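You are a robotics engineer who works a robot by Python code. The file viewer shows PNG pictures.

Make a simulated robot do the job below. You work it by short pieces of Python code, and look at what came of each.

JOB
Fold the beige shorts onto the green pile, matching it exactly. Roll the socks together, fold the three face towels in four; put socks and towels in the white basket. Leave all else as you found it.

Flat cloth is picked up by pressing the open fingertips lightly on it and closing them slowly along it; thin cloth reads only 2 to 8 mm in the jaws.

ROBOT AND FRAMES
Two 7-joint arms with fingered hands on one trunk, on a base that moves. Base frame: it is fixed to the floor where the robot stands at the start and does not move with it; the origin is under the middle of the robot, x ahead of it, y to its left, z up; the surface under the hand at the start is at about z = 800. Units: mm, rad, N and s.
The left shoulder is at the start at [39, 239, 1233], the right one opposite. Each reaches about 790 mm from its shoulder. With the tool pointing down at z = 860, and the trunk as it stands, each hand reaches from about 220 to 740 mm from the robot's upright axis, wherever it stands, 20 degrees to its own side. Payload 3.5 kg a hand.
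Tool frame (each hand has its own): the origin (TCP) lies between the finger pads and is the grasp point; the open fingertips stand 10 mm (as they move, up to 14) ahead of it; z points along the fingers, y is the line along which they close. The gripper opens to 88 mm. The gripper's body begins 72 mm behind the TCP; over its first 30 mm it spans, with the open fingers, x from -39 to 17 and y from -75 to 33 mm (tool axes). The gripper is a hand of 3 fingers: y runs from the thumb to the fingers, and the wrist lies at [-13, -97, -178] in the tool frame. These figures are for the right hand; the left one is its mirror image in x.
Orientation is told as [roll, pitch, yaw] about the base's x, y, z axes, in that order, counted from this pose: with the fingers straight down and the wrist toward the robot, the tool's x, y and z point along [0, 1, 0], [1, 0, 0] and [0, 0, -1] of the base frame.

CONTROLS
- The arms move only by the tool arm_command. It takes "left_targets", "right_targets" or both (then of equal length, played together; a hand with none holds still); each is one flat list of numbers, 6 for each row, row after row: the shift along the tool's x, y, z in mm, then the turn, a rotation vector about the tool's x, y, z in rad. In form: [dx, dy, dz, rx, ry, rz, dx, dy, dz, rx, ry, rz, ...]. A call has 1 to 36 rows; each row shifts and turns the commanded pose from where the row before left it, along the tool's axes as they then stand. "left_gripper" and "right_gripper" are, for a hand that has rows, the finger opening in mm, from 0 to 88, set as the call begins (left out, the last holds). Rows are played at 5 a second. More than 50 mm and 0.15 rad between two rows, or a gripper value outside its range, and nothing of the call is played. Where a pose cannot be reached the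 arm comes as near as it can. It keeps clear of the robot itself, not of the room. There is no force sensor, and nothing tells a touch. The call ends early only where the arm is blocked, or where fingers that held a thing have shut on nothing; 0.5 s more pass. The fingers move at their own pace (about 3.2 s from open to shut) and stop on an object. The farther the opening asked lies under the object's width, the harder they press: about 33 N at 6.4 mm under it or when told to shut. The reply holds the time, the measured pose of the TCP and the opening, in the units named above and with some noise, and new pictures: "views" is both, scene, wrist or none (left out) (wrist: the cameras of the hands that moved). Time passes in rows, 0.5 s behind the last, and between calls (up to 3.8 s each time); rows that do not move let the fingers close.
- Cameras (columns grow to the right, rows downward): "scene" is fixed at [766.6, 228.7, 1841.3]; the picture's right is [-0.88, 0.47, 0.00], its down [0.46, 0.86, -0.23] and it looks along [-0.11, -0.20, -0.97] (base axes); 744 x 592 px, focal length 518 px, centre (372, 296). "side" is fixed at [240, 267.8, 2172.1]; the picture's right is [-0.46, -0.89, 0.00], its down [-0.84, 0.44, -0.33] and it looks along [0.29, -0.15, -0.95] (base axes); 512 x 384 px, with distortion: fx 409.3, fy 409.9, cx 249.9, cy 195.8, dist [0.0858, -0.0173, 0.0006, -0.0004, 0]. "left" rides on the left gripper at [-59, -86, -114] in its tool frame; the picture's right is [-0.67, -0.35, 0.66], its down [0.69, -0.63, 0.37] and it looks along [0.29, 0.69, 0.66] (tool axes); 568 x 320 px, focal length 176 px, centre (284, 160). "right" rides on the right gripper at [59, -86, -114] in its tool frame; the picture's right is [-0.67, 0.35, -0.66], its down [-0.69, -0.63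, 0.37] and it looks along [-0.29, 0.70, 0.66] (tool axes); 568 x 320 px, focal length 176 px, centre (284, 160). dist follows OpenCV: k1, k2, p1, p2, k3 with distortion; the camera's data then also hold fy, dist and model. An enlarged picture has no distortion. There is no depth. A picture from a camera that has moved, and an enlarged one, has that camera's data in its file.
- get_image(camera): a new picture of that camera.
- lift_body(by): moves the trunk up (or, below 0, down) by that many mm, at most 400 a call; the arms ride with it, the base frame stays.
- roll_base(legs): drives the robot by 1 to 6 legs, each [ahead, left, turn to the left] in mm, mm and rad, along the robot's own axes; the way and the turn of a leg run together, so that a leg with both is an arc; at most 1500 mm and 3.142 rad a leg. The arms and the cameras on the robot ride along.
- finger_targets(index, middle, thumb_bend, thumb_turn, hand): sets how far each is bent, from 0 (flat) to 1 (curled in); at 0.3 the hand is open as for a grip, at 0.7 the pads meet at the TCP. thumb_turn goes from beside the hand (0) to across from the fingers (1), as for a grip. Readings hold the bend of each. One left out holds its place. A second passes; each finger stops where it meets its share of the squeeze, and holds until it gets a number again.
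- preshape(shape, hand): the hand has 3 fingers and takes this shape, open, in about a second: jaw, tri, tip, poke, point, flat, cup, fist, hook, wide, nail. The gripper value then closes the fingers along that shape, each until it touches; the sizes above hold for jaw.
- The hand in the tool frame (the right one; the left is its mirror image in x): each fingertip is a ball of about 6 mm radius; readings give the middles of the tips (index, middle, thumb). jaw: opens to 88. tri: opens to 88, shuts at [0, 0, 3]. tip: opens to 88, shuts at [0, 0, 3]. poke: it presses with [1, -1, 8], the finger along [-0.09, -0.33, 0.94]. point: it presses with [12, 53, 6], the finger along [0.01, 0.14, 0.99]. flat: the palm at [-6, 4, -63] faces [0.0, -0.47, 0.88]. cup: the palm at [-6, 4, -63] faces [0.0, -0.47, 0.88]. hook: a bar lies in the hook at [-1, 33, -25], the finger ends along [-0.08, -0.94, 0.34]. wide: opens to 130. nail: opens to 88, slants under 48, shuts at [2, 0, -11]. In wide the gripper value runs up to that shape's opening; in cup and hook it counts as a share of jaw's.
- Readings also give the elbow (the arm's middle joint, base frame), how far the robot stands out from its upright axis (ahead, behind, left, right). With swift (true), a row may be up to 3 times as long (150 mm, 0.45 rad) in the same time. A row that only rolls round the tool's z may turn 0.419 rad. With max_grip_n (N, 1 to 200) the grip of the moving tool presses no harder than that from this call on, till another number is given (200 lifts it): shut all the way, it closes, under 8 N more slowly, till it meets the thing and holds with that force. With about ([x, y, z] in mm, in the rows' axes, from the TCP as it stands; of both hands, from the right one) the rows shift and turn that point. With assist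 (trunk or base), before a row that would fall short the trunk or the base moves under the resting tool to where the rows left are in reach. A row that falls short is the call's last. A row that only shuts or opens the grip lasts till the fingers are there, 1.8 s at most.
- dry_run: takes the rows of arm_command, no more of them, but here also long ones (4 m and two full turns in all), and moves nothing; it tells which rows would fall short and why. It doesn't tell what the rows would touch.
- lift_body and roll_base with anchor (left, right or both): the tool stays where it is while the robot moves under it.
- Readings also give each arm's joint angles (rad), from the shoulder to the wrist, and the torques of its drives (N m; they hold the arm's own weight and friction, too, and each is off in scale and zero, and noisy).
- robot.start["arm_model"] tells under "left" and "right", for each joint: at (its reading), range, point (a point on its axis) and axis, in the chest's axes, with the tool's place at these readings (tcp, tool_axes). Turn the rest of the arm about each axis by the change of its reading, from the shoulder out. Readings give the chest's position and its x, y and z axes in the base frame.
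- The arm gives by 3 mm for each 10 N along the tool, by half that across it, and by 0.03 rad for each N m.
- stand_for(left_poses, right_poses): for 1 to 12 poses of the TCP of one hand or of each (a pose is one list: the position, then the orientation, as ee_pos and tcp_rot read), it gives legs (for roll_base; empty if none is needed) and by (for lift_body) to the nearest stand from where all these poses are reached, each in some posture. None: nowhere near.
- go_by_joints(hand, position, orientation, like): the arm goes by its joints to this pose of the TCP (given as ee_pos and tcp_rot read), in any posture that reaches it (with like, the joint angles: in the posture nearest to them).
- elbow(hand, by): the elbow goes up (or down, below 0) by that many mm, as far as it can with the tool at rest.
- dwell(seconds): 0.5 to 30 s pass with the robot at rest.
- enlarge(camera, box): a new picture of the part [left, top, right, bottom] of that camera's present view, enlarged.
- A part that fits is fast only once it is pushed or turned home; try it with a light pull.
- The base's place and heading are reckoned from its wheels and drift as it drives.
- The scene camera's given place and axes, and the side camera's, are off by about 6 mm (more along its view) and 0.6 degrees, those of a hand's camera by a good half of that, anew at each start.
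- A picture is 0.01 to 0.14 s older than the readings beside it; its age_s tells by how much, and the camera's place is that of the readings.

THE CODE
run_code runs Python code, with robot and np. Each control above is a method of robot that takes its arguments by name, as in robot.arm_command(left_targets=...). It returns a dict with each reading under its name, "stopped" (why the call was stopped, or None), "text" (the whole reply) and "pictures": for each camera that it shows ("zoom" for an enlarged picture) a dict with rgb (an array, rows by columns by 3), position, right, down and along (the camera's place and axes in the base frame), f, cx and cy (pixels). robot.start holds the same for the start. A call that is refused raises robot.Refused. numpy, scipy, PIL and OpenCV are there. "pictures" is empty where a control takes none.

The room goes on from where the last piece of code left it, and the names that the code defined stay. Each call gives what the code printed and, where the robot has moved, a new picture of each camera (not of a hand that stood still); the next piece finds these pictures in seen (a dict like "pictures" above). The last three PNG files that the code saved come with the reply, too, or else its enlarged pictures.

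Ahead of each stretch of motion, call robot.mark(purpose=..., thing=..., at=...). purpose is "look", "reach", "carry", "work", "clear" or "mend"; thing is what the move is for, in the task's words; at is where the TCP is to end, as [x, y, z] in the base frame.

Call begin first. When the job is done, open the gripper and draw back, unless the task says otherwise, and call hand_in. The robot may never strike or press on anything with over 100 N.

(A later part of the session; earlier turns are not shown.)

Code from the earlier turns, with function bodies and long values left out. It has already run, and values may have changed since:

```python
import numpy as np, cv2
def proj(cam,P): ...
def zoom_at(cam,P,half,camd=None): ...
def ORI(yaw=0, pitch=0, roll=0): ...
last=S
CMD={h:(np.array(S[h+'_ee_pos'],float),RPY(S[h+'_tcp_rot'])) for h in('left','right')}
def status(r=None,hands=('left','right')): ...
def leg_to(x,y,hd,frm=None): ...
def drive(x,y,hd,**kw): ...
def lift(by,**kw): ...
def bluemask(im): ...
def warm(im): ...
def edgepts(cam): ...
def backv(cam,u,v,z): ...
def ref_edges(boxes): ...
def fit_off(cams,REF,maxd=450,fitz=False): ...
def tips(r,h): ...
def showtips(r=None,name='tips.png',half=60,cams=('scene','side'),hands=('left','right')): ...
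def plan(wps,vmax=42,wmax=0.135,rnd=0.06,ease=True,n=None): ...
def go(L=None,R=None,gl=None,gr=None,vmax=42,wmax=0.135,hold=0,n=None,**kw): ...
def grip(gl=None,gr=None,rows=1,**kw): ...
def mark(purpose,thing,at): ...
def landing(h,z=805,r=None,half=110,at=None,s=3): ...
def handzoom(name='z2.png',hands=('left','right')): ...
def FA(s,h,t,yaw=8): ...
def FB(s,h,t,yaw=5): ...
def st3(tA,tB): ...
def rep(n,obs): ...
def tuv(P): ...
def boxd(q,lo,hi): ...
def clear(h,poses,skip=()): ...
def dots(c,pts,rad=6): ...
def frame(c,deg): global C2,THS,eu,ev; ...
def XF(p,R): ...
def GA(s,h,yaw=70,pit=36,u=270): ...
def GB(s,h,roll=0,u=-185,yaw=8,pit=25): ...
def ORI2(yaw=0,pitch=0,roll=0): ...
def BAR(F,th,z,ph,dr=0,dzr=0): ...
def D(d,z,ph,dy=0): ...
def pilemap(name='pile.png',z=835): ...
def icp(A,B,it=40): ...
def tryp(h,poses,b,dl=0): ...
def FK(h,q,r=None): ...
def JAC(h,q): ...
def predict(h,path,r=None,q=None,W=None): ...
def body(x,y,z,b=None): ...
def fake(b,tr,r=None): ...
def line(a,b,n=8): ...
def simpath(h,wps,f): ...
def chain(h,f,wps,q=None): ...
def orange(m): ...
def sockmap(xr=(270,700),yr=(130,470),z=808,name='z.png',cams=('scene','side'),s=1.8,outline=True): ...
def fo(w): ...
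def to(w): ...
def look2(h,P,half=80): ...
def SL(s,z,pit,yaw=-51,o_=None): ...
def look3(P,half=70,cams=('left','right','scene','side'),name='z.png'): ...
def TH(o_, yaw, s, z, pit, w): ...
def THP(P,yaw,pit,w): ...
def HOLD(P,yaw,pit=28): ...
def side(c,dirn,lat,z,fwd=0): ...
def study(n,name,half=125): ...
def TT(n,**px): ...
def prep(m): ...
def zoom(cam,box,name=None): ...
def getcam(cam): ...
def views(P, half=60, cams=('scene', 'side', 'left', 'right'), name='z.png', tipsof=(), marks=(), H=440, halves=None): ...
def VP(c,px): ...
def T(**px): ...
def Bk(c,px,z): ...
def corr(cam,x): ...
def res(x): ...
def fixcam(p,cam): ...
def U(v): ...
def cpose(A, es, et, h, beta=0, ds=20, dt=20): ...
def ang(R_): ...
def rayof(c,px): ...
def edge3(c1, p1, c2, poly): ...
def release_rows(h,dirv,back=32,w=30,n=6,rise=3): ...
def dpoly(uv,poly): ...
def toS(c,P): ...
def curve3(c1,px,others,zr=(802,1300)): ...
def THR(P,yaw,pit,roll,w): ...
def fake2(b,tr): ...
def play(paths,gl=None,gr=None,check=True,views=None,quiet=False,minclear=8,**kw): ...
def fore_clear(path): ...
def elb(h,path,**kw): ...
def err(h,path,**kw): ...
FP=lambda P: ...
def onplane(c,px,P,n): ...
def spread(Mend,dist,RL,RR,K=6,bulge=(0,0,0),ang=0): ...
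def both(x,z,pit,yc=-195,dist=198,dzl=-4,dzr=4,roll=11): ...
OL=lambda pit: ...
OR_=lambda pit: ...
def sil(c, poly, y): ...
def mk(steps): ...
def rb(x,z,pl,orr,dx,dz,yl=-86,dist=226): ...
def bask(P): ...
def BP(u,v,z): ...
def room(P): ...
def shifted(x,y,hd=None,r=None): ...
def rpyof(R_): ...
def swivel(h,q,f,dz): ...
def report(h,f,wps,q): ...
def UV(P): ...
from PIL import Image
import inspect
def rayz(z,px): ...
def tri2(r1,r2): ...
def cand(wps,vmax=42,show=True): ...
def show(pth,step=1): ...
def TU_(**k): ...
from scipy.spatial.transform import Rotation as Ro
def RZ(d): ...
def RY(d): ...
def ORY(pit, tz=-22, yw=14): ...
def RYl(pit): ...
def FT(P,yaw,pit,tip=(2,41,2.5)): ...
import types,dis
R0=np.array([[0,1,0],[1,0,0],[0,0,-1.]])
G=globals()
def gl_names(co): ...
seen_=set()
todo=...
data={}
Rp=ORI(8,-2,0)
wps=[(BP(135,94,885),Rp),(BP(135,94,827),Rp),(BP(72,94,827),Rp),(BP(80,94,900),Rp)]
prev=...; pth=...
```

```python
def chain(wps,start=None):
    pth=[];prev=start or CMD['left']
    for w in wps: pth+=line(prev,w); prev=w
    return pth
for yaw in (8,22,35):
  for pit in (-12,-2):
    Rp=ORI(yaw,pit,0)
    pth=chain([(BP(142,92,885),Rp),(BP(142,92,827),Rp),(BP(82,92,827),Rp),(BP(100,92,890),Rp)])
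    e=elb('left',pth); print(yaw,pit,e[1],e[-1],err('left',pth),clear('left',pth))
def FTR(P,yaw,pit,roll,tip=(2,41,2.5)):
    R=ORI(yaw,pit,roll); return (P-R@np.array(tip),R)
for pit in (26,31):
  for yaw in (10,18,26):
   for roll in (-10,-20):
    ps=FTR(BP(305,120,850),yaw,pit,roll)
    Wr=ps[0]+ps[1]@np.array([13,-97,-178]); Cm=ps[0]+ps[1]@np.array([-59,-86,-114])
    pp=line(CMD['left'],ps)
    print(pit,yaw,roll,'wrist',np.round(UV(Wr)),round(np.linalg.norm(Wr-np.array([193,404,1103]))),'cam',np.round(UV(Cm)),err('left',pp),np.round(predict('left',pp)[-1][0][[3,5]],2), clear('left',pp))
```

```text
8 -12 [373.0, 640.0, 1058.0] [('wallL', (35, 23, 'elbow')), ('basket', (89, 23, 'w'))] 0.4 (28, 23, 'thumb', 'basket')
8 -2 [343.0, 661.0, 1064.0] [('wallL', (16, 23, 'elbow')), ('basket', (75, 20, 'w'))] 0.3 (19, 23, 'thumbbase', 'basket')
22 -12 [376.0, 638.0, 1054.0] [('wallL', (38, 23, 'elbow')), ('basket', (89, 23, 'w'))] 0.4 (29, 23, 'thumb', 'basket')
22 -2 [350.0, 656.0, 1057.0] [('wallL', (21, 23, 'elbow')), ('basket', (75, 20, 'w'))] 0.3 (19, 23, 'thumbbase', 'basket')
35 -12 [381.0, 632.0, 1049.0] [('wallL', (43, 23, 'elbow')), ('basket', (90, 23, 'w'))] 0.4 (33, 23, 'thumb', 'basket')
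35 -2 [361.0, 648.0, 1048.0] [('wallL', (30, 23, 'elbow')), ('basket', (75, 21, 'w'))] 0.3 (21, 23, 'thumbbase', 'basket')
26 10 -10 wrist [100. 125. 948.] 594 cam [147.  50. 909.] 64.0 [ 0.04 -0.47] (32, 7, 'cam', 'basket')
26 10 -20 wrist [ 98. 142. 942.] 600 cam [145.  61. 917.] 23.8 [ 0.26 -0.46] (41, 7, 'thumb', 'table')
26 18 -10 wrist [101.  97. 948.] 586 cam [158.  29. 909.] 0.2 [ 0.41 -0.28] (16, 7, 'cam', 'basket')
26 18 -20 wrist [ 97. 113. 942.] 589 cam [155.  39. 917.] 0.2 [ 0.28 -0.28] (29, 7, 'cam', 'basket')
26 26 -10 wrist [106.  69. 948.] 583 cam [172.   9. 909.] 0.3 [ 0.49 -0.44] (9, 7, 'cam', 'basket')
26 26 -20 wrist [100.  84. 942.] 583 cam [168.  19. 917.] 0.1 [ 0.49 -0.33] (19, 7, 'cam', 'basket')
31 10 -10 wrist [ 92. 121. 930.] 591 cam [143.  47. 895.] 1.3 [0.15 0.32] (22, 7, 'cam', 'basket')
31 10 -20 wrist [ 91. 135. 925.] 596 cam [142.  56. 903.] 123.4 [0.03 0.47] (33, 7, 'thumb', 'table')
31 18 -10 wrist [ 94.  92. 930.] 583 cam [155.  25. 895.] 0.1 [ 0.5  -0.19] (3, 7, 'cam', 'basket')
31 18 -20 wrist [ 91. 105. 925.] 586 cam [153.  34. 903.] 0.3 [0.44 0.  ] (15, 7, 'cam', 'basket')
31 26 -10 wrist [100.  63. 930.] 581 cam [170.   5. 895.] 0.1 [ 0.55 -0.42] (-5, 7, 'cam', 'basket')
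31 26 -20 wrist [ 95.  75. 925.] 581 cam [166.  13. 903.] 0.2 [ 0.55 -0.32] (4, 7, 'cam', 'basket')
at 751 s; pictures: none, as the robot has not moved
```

```python
Rp=ORI(20,-8,0)
mark('mend','red face towel (make room for the yellow one)',BP(80,92,827))
pth=plan({'left':[(BP(128,92,890),Rp)]},30,0.13)['left']
print(elb('left',pth),err('left',pth),clear('left',pth))
play({'left':pth})
print(UV(np.array(last['left_ee_pos'])), last['left_joint angles'])
views(BP(190,100,825),150,cams=('side','left'),name='v1.png',tipsof=('left',),H=500)
views(BP(265,105,835),80,cams=('side','left'),name='v2.png',H=500)
```

```text
('elbow end', [389.0, 626.0, 1052.0], 'q', [1.19, 1.15, -0.72, 1.16, 1.52, -1.49, 1.01], 'min clear', [('wallL', (59, 5, 'elbow')), ('basket', (133, 0, 'fore2'))]) 0.3 (84, 7, 'thumb', 'basket')
t 753.0 stopped None base [100.0, 163.1, 0.011] chest [135.9, 163.9, 1090.3]
left [744.8, 612.6, 889.3] err [-0.3  2.  -0.7] rpy [-0.1  8.1 19.9] w 44.5 elbow [385.0, 629.0, 1055.0] tips [[-5.0, 27.8, 3.6], [9.5, 27.9, 3.8], [-0.3, -29.4, 1.5]]
[128.  94. 889.] [1.187, 1.162, -0.735, 1.169, 1.538, -1.484, 1.002]
at 753 s; pictures: scene, left, side, v1.png, v2.png
```

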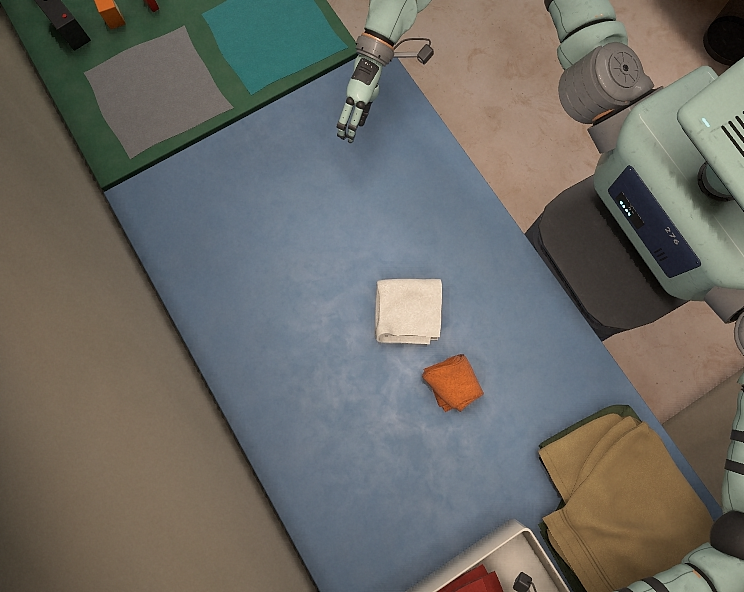

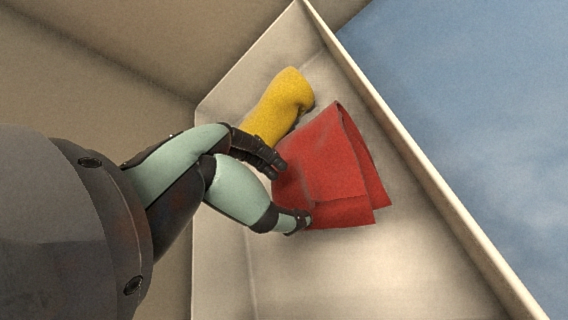

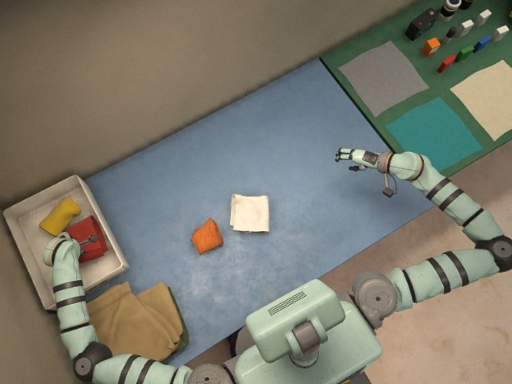

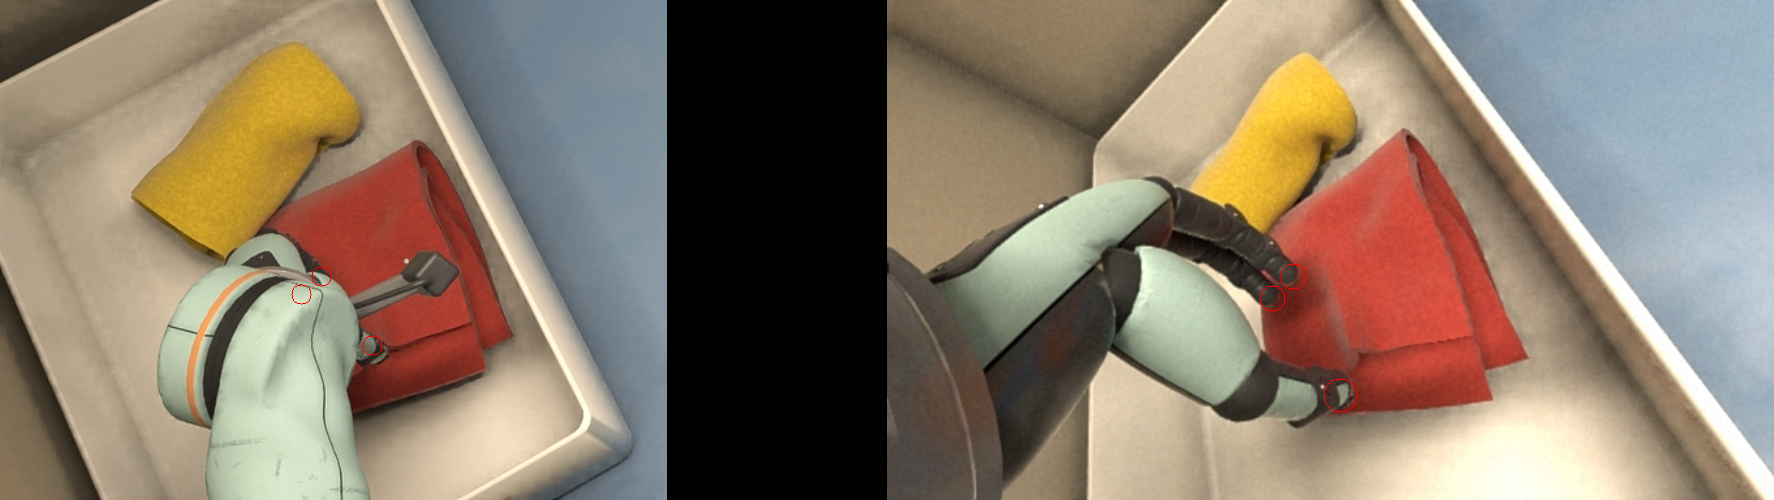

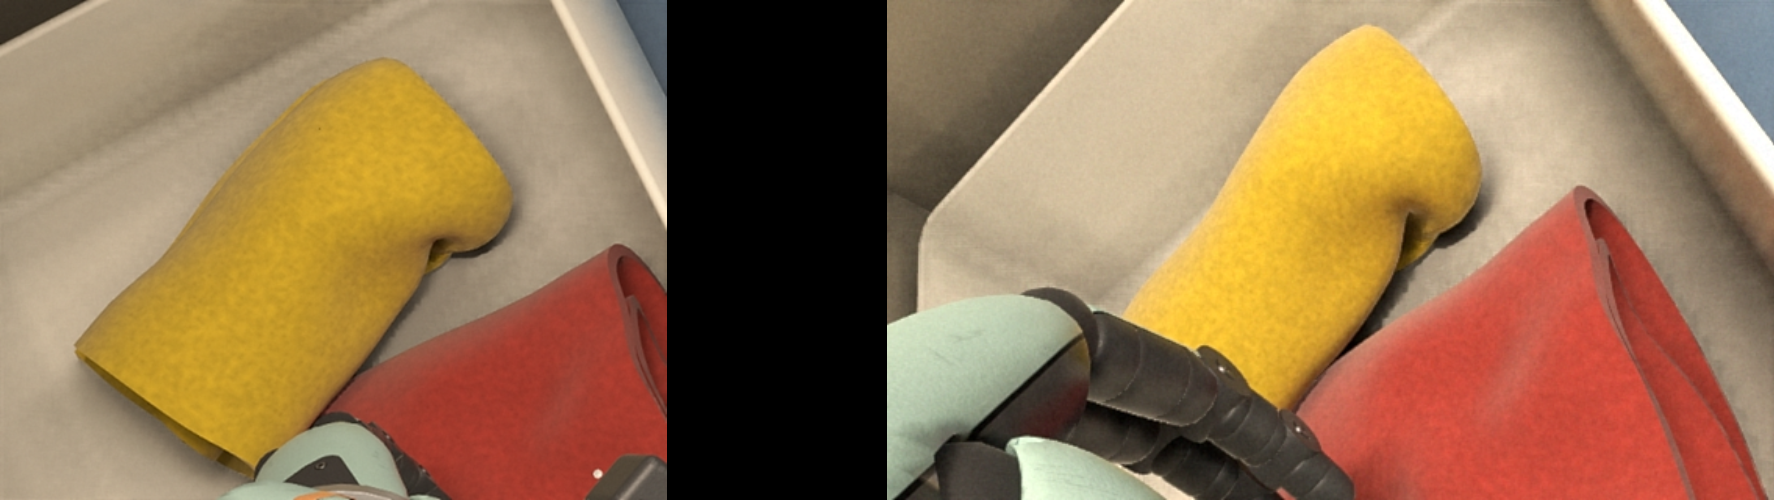

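```python
print('Y far right',TU_(side=(388,58),left=(1368,26)),'Y near right',TU_(side=(513,205),left=(1481,170)),'crease',TU_(side=(440,240),left=(1410,212)))
print('R ridge right',TU_(side=(615,245),left=(1580,187)), 'R inner', TU_(side=(630,295),left=(1601,238)))
views(BP(250,170,825),32,cams=('side',),name='v2.png',H=500)
views(BP(140,70,815),85,cams=('side','left'),name='v1.png',H=500)
```

```text
Y far right ([304.0, 59.0, 861.0], [0.3, 0.3]) Y near right ([249.0, 50.0, 841.0], [1.3, 1.3]) crease ([248.0, 72.0, 846.0], [0.6, 0.6])
R ridge right ([220.0, 28.0, 844.0], [2.8, 2.8]) R inner ([201.0, 30.0, 847.0], [2.4, 2.4])
at 753 s; pictures: v2.png, v1.png
```

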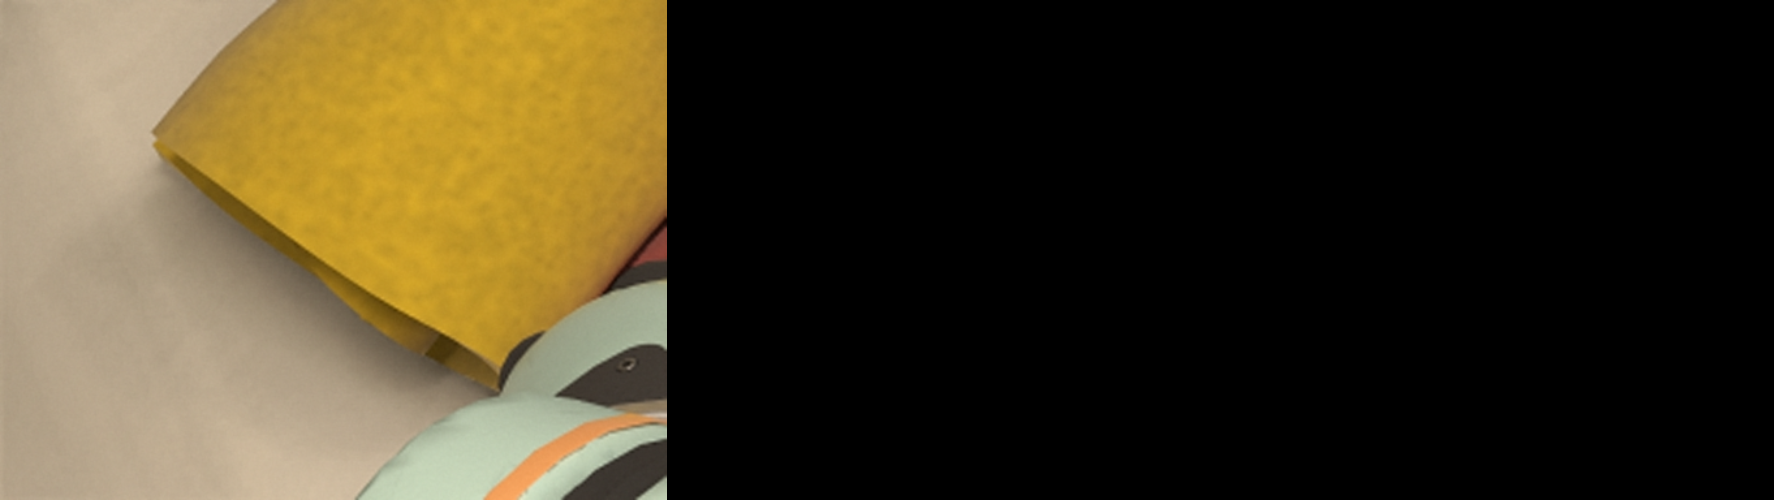

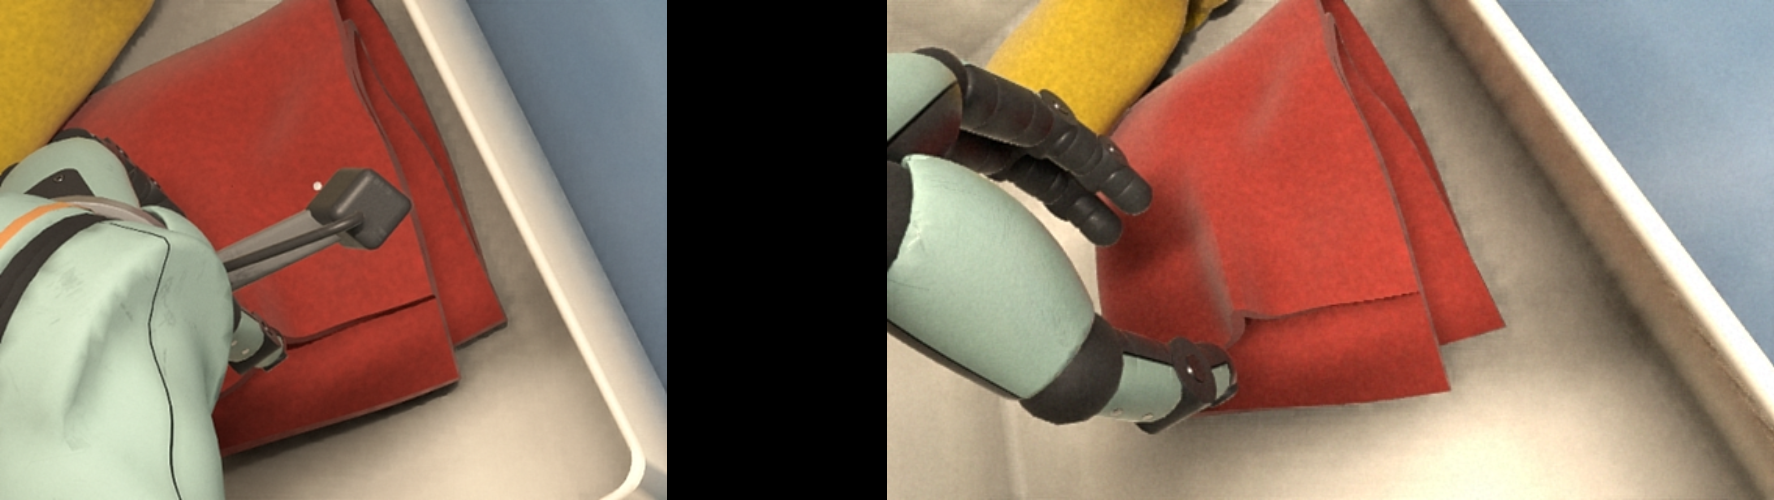

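```python
print(TU_(side=(435,297),left=(1419,293)),TU_(side=(458,380),left=(1450,389)),TU_(side=(505,322),left=(1505,325)),'wrinkle',TU_(side=(293,345),left=(1243,318)))
Pp=BP(122,92,831)
print(np.round(UV(Pp+Rp@np.array([2,27.8,3.7]))),np.round(UV(Pp+Rp@np.array([0,-29.4,1.5]))))
go(L=[(BP(122,92,850),Rp),(Pp,Rp)],vmax=18)
print(np.round([UV(t) for t in tips(last,'left')],1), last['left_joint torques'])
views(BP(140,90,815),95,cams=('side','left'),name='v1.png',tipsof=('left',),H=500)
```

```text
([125.0, 57.0, 775.0], [0.2, 0.2]) ([91.0, 60.0, 786.0], [0.2, 0.2]) ([104.0, 37.0, 779.0], [1.5, 1.5]) wrinkle ([117.0, 93.0, 842.0], [7.5, 7.5])
[147. 102. 823.] [ 94.  84. 834.]
t 754.5 stopped None base [100.0, 163.1, 0.011] chest [135.3, 163.7, 1090.4]
left [739.0, 612.0, 831.7] err [-0.2  1.7  0.7] rpy [-0.1  7.9 20. ] w 44.5 elbow [379.0, 629.0, 1029.0] tips [[-5.0, 27.8, 3.6], [9.4, 28.3, 3.2], [-0.3, -29.4, 1.5]]
[[149.  97. 824.]
 [146. 111. 825.]
 [ 94.  85. 834.]] [11.13, 6.5, 4.22, 1.13, 0.02, 0.16, -0.07]
at 755 s; pictures: scene, left, side, v1.png
```

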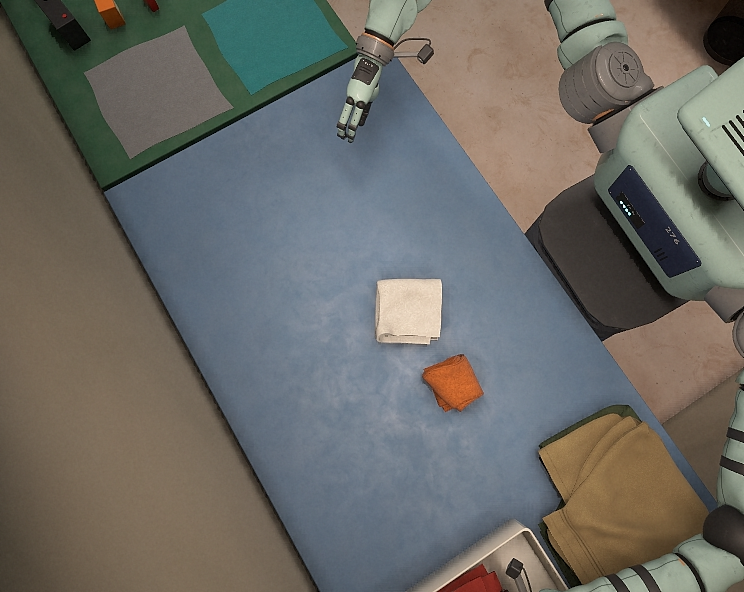

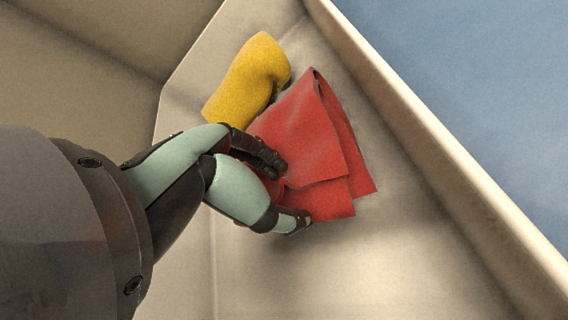

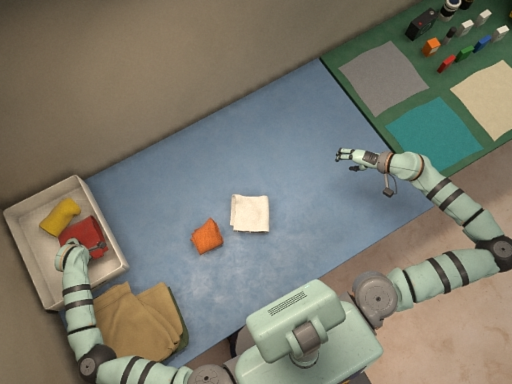

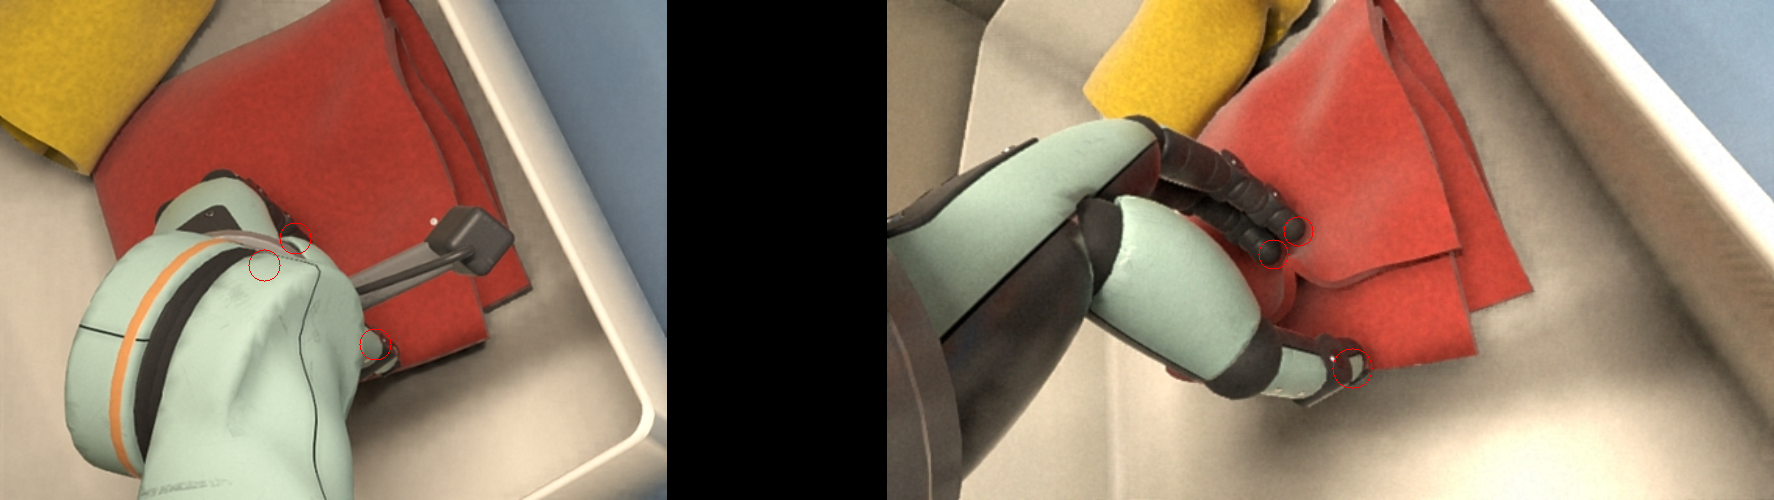

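```python
b0=[np.round(UV(Bk('side',px,z_))[:2]).tolist() for px,z_ in [((486,342),818),((531,290),810),((383,0),840),((93,175),815)]]
print(b0)
go(L=[(BP(100,92,830.5),Rp)],vmax=7)
print(np.round([UV(t) for t in tips(last,'left')],1))
views(BP(140,90,815),95,cams=('side','left'),name='v1.png',tipsof=('left',),H=500)
```

```text
[[80.0, 54.0], [92.0, 33.0], [210.0, 28.0], [215.0, 154.0]]
t 756.5 stopped None base [100.0, 163.1, 0.011] chest [135.4, 163.6, 1090.3]
left [717.8, 610.0, 831.1] err [0.6 1.1 0.6] rpy [-0.1  7.7 19.9] w 44.2 elbow [359.0, 644.0, 1032.0] tips [[-5.0, 27.8, 3.6], [9.4, 28.3, 3.2], [-0.3, -29.4, 1.5]]
[[128.  96. 824.]
 [125. 110. 824.]
 [ 73.  84. 834.]]
at 757 s; pictures: scene, left, side, v1.png
```

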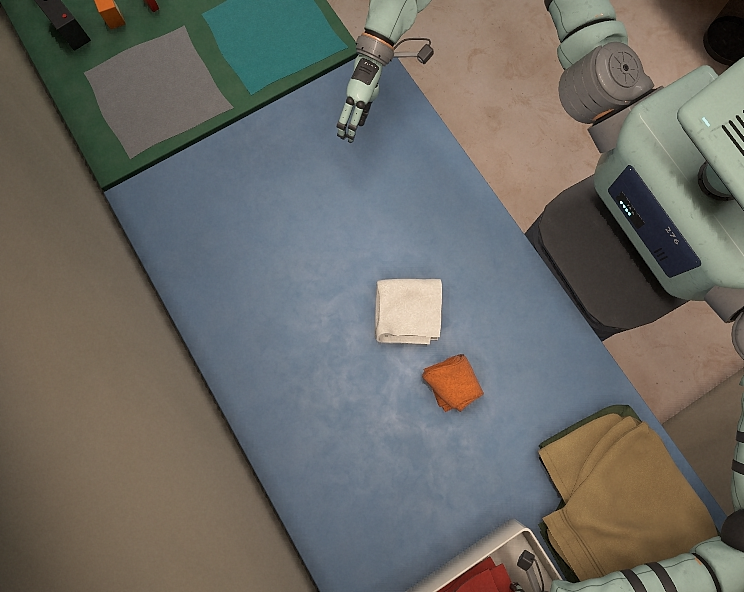

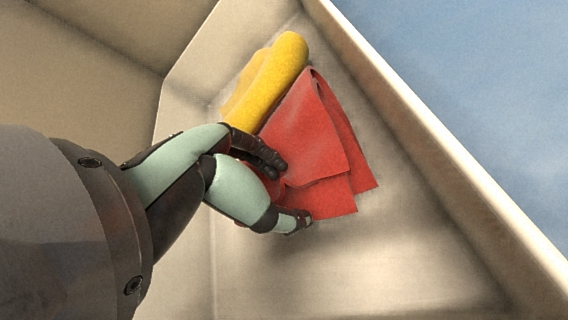

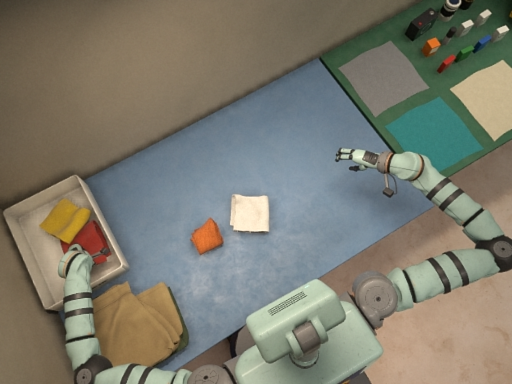

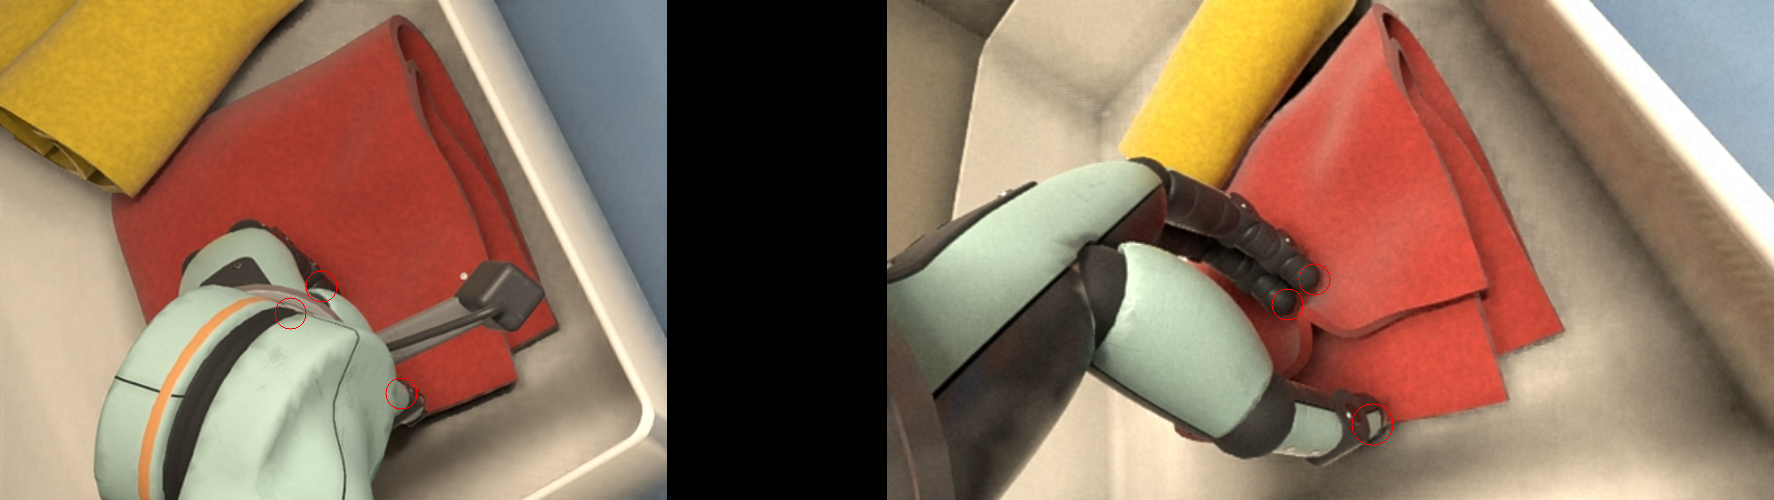

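```python
print([np.round(UV(Bk('side',px,z_))[:2]).tolist() for px,z_ in [((514,384),818),((558,327),810)]])
ft0=CMD['left'][0]+Rp@np.array([2,28,3.5])
Bu=RZ(3.5)[:,0]
Rq=ORI(20,-15,0)
pe=ft0-38*Bu-Rq@np.array([2,28,3.5])
pth=plan({'left':[(pe,Rq)]},8,0.05)['left']
up=line((pe,Rq),(pe+np.array([12,-3,60]),Rq))[1::2]
print(np.round(UV(pe)),len(pth),len(up),elb('left',pth+up),err('left',pth+up),clear('left',pth+up))
```

```text
[[60.0, 51.0], [74.0, 30.0]]
[ 63.  92. 834.] 7 4 ('elbow end', [361.0, 649.0, 1066.0], 'q', [1.13, 1.27, -0.74, 1.34, 1.71, -1.62, 1.12], 'min clear', [('wallL', (30, 6, 'elbow')), ('basket', (89, 0, 'w'))]) 0.3 (15, 6, 'thumb', 'basket')
at 757 s; pictures: none, as the robot has not moved
```

```python
play({'left':pth+up})
views(BP(180,100,815),160,cams=('side','left'),name='v1.png',tipsof=('left',),H=500)
views(BP(240,105,825),85,cams=('side','left'),name='v2.png',H=500)
```

```text
t 760.8 stopped None base [100.0, 163.1, 0.011] chest [135.7, 163.8, 1090.3]
left [691.9, 606.2, 893.3] err [-0.4  2.2 -0.5] rpy [-0.3 15.1 19.7] w 44.2 elbow [357.0, 651.0, 1067.0] tips [[-5.0, 27.8, 3.6], [9.4, 28.3, 3.2], [-0.3, -29.4, 1.5]]
at 761 s; pictures: scene, left, side, v1.png, v2.png
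```

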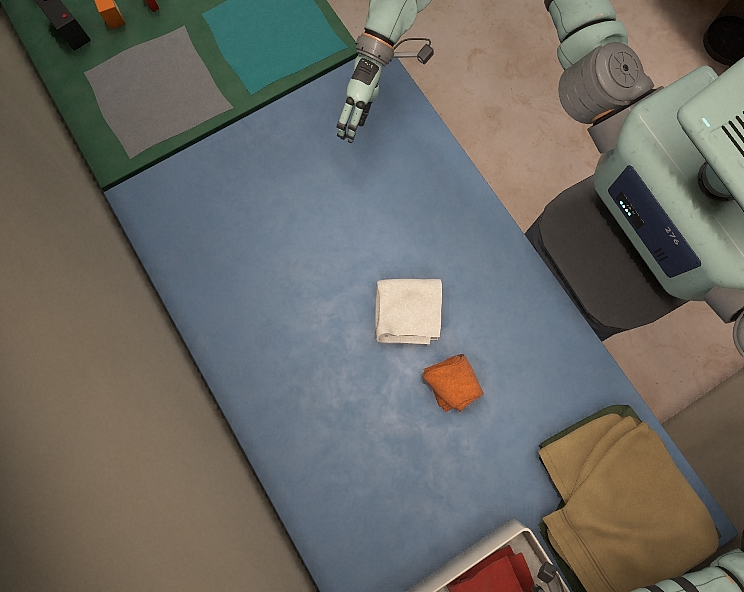

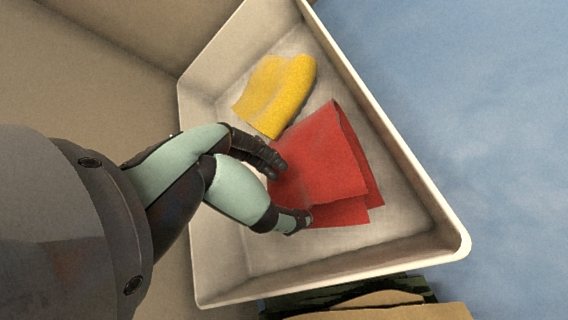

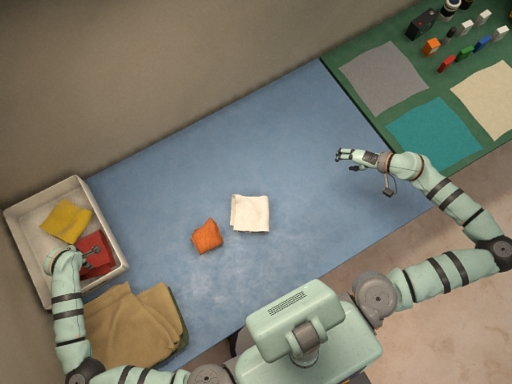

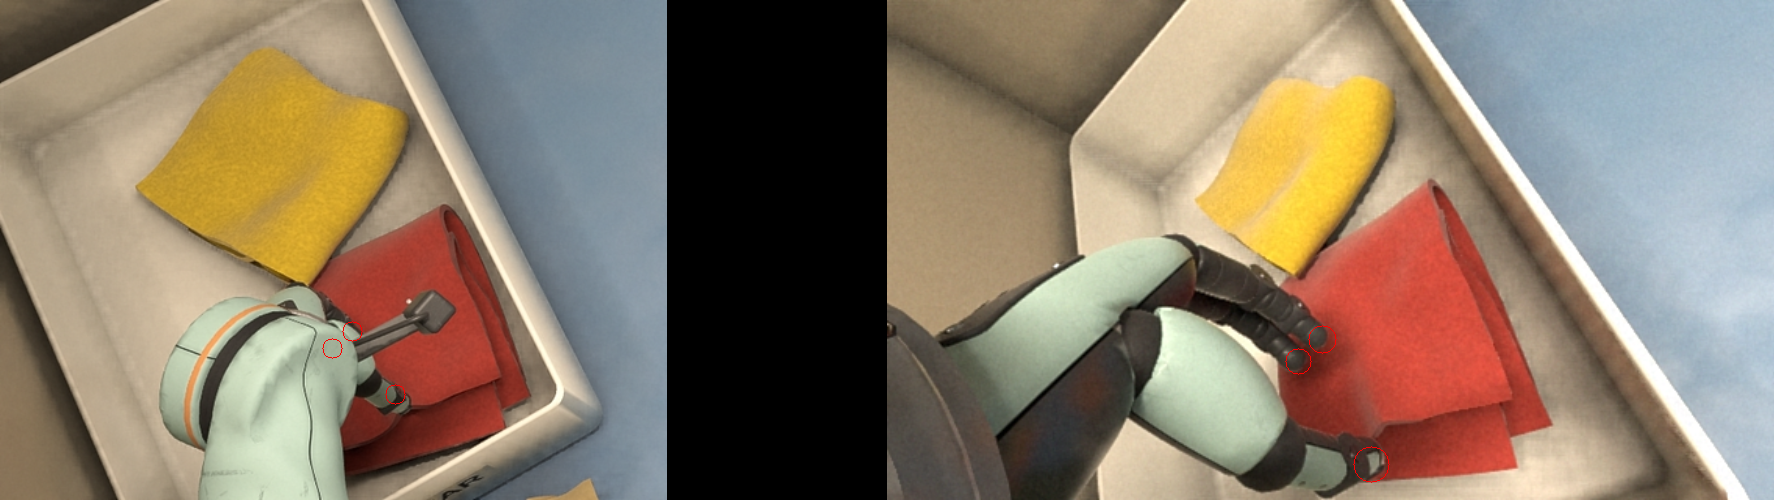

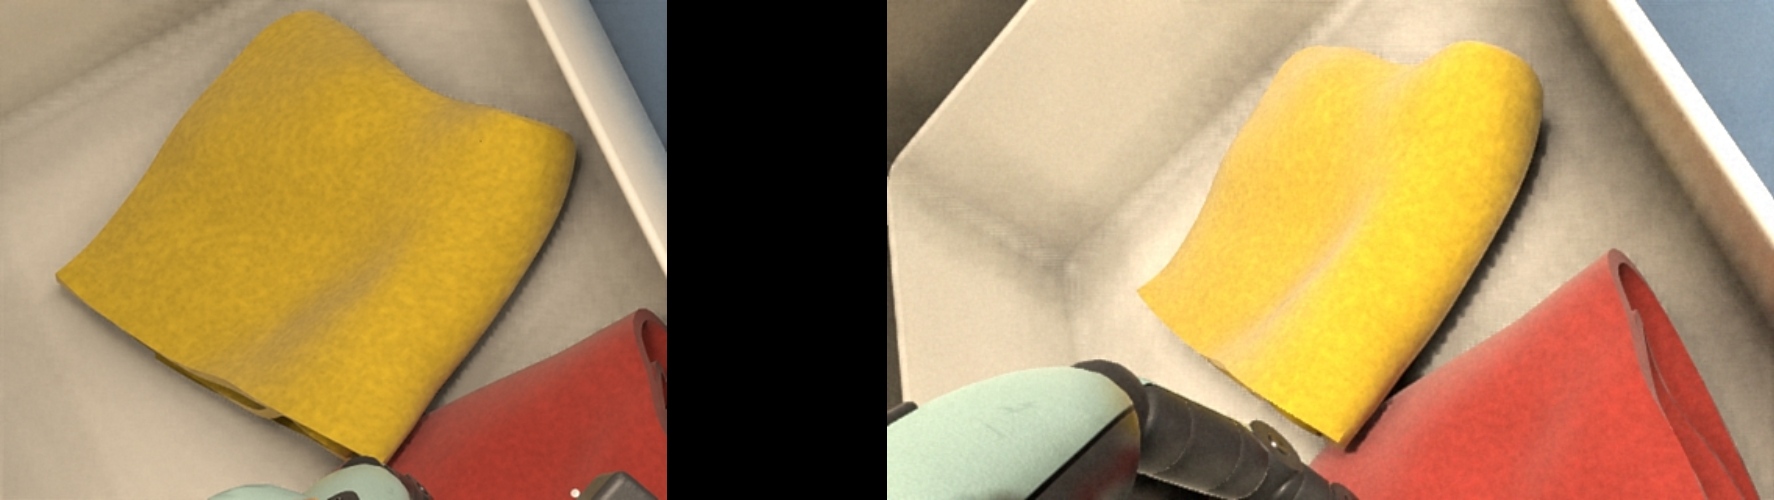

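```python
print([np.round(UV(Bk('side',px,z_))[:2]).tolist() for px,z_ in [((57,277),810),((300,10),825),((576,145),830),((388,465),825),((275,413),820),((157,354),815)]])
views(BP(235,172,815),42,cams=('side','left'),name='v1.png',H=500)
views(BP(265,120,820),42,cams=('side','left'),name='v2.png',H=500)
views(BP(285,60,820),48,cams=('side','left'),name='v3.png',H=500)
```

```text
[[287.0, 193.0], [326.0, 82.0], [230.0, 19.0], [163.0, 119.0], [201.0, 145.0], [242.0, 173.0]]
at 761 s; pictures: v1.png, v2.png, v3.png
```

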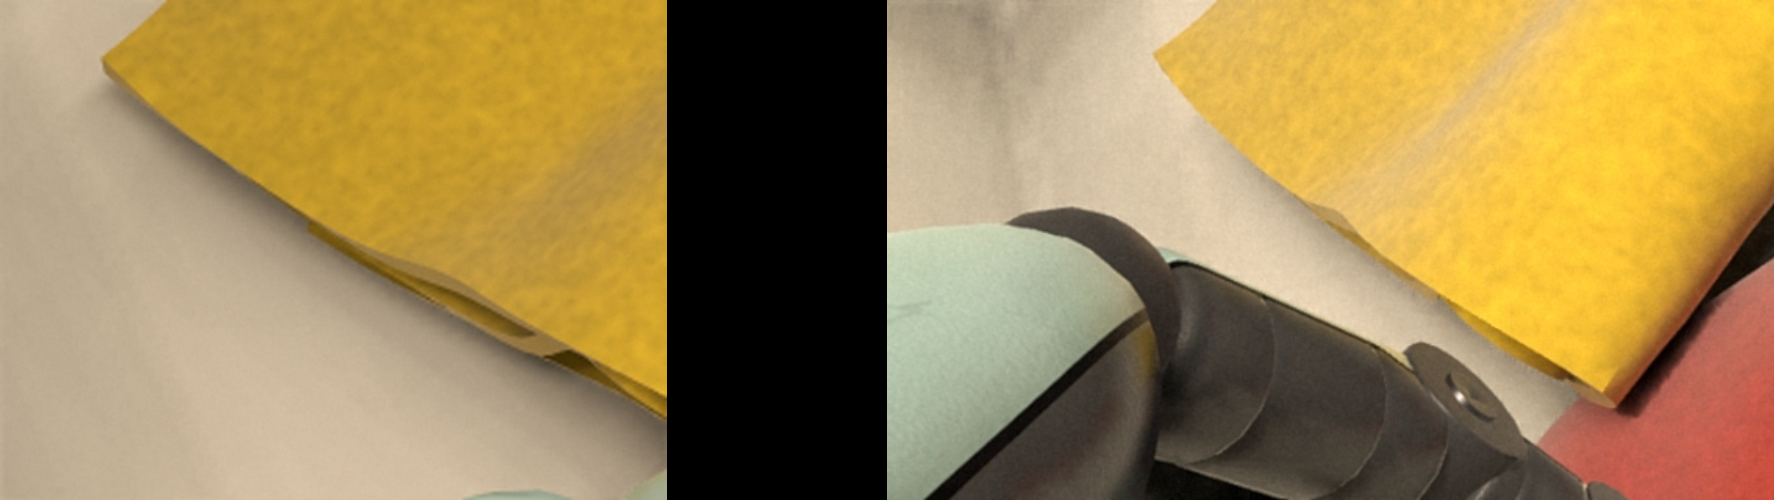

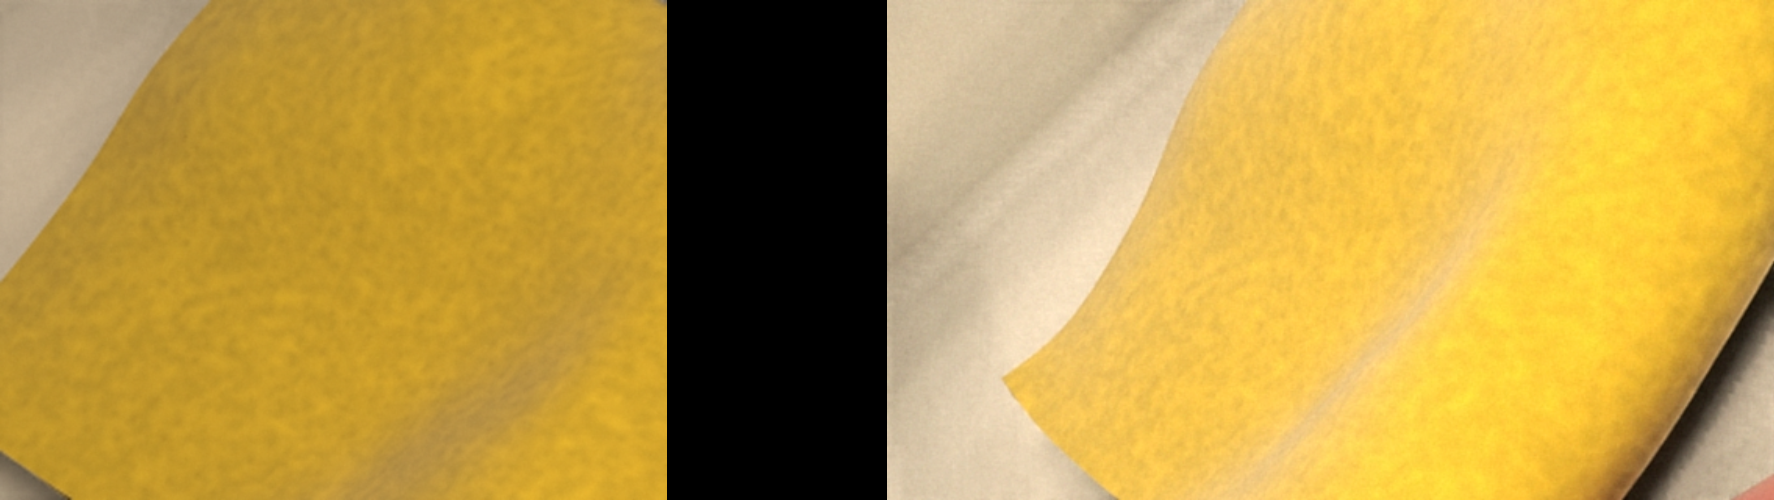

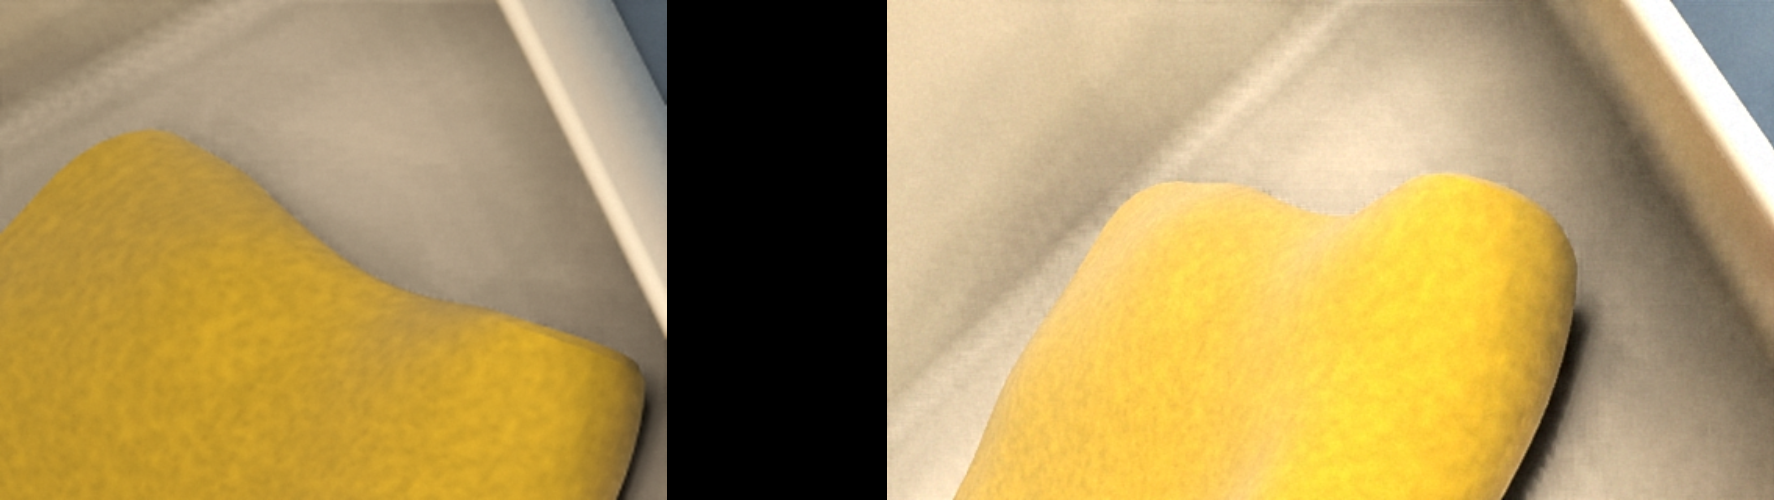

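```python
def zoomP(cam,P,half):
    c=getcam(cam)
    px=proj(c,P) if False else None
    return c
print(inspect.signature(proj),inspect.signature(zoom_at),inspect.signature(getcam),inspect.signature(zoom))
zA=robot.enlarge(camera='left',box=[205,35,365,155])['pictures']['zoom']
print(zA['rgb'].shape,zA['f'])
Image.fromarray(zA['rgb']).save('v3.png')
nY=np.array([0.83,0.56]); 
Ry_=ORI(37,11,0)
mark('mend','yellow face towel (even up its halves)',BP(217,86,824))
pth=plan({'left':[(BP(150,88,915),ORI(28,-2,0)),(BP(215,85,890),Ry_)]},30,0.12)['left']
print(len(pth),elb('left',pth),err('left',pth),clear('left',pth))
low=line(pth[-1],(BP(217,86,820),Ry_))
print(elb('left',pth+low),err('left',pth+low),clear('left',pth+low,) )
```

```text
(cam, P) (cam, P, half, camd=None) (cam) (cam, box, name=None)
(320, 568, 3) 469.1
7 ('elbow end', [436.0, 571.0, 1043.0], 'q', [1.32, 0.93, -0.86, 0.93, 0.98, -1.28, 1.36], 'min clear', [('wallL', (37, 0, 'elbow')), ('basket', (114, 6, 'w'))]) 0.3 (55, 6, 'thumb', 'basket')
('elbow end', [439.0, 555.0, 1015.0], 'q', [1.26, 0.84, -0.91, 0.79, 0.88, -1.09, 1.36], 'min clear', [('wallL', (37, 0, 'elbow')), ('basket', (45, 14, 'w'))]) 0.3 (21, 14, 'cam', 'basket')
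at 761 s; pictures: v3.png
```

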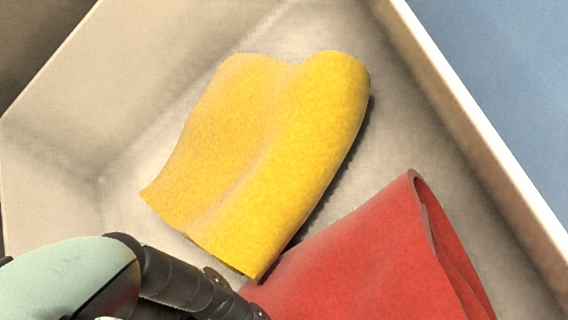

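```python
zA=robot.enlarge(camera='left',box=[220,48,330,145])['pictures']['zoom']; print(zA['rgb'].shape)
zS=views(BP(245,105,825),80,cams=('side',),name='v3.png',H=500)
play({'left':pth},gl=56)
views(BP(245,95,825),85,cams=('side','left'),name='v1.png',tipsof=('left',),H=500)
views(BP(285,55,822),50,cams=('side','left'),name='v2.png',H=500)
```

```text
(320, 568, 3)
t 762.5 stopped None base [100.0, 163.1, 0.011] chest [136.0, 163.8, 1090.3]
left [832.5, 610.6, 890.1] err [0.1 1.6 0.1] rpy [ -0.2 -10.9  36.9] w 54.7 elbow [432.0, 575.0, 1043.0] tips [[-5.0, 33.7, 2.8], [8.8, 34.4, 3.4], [0.0, -35.4, 1.9]]
at 762 s; pictures: scene, left, side, v3.png, v1.png, v2.png
```

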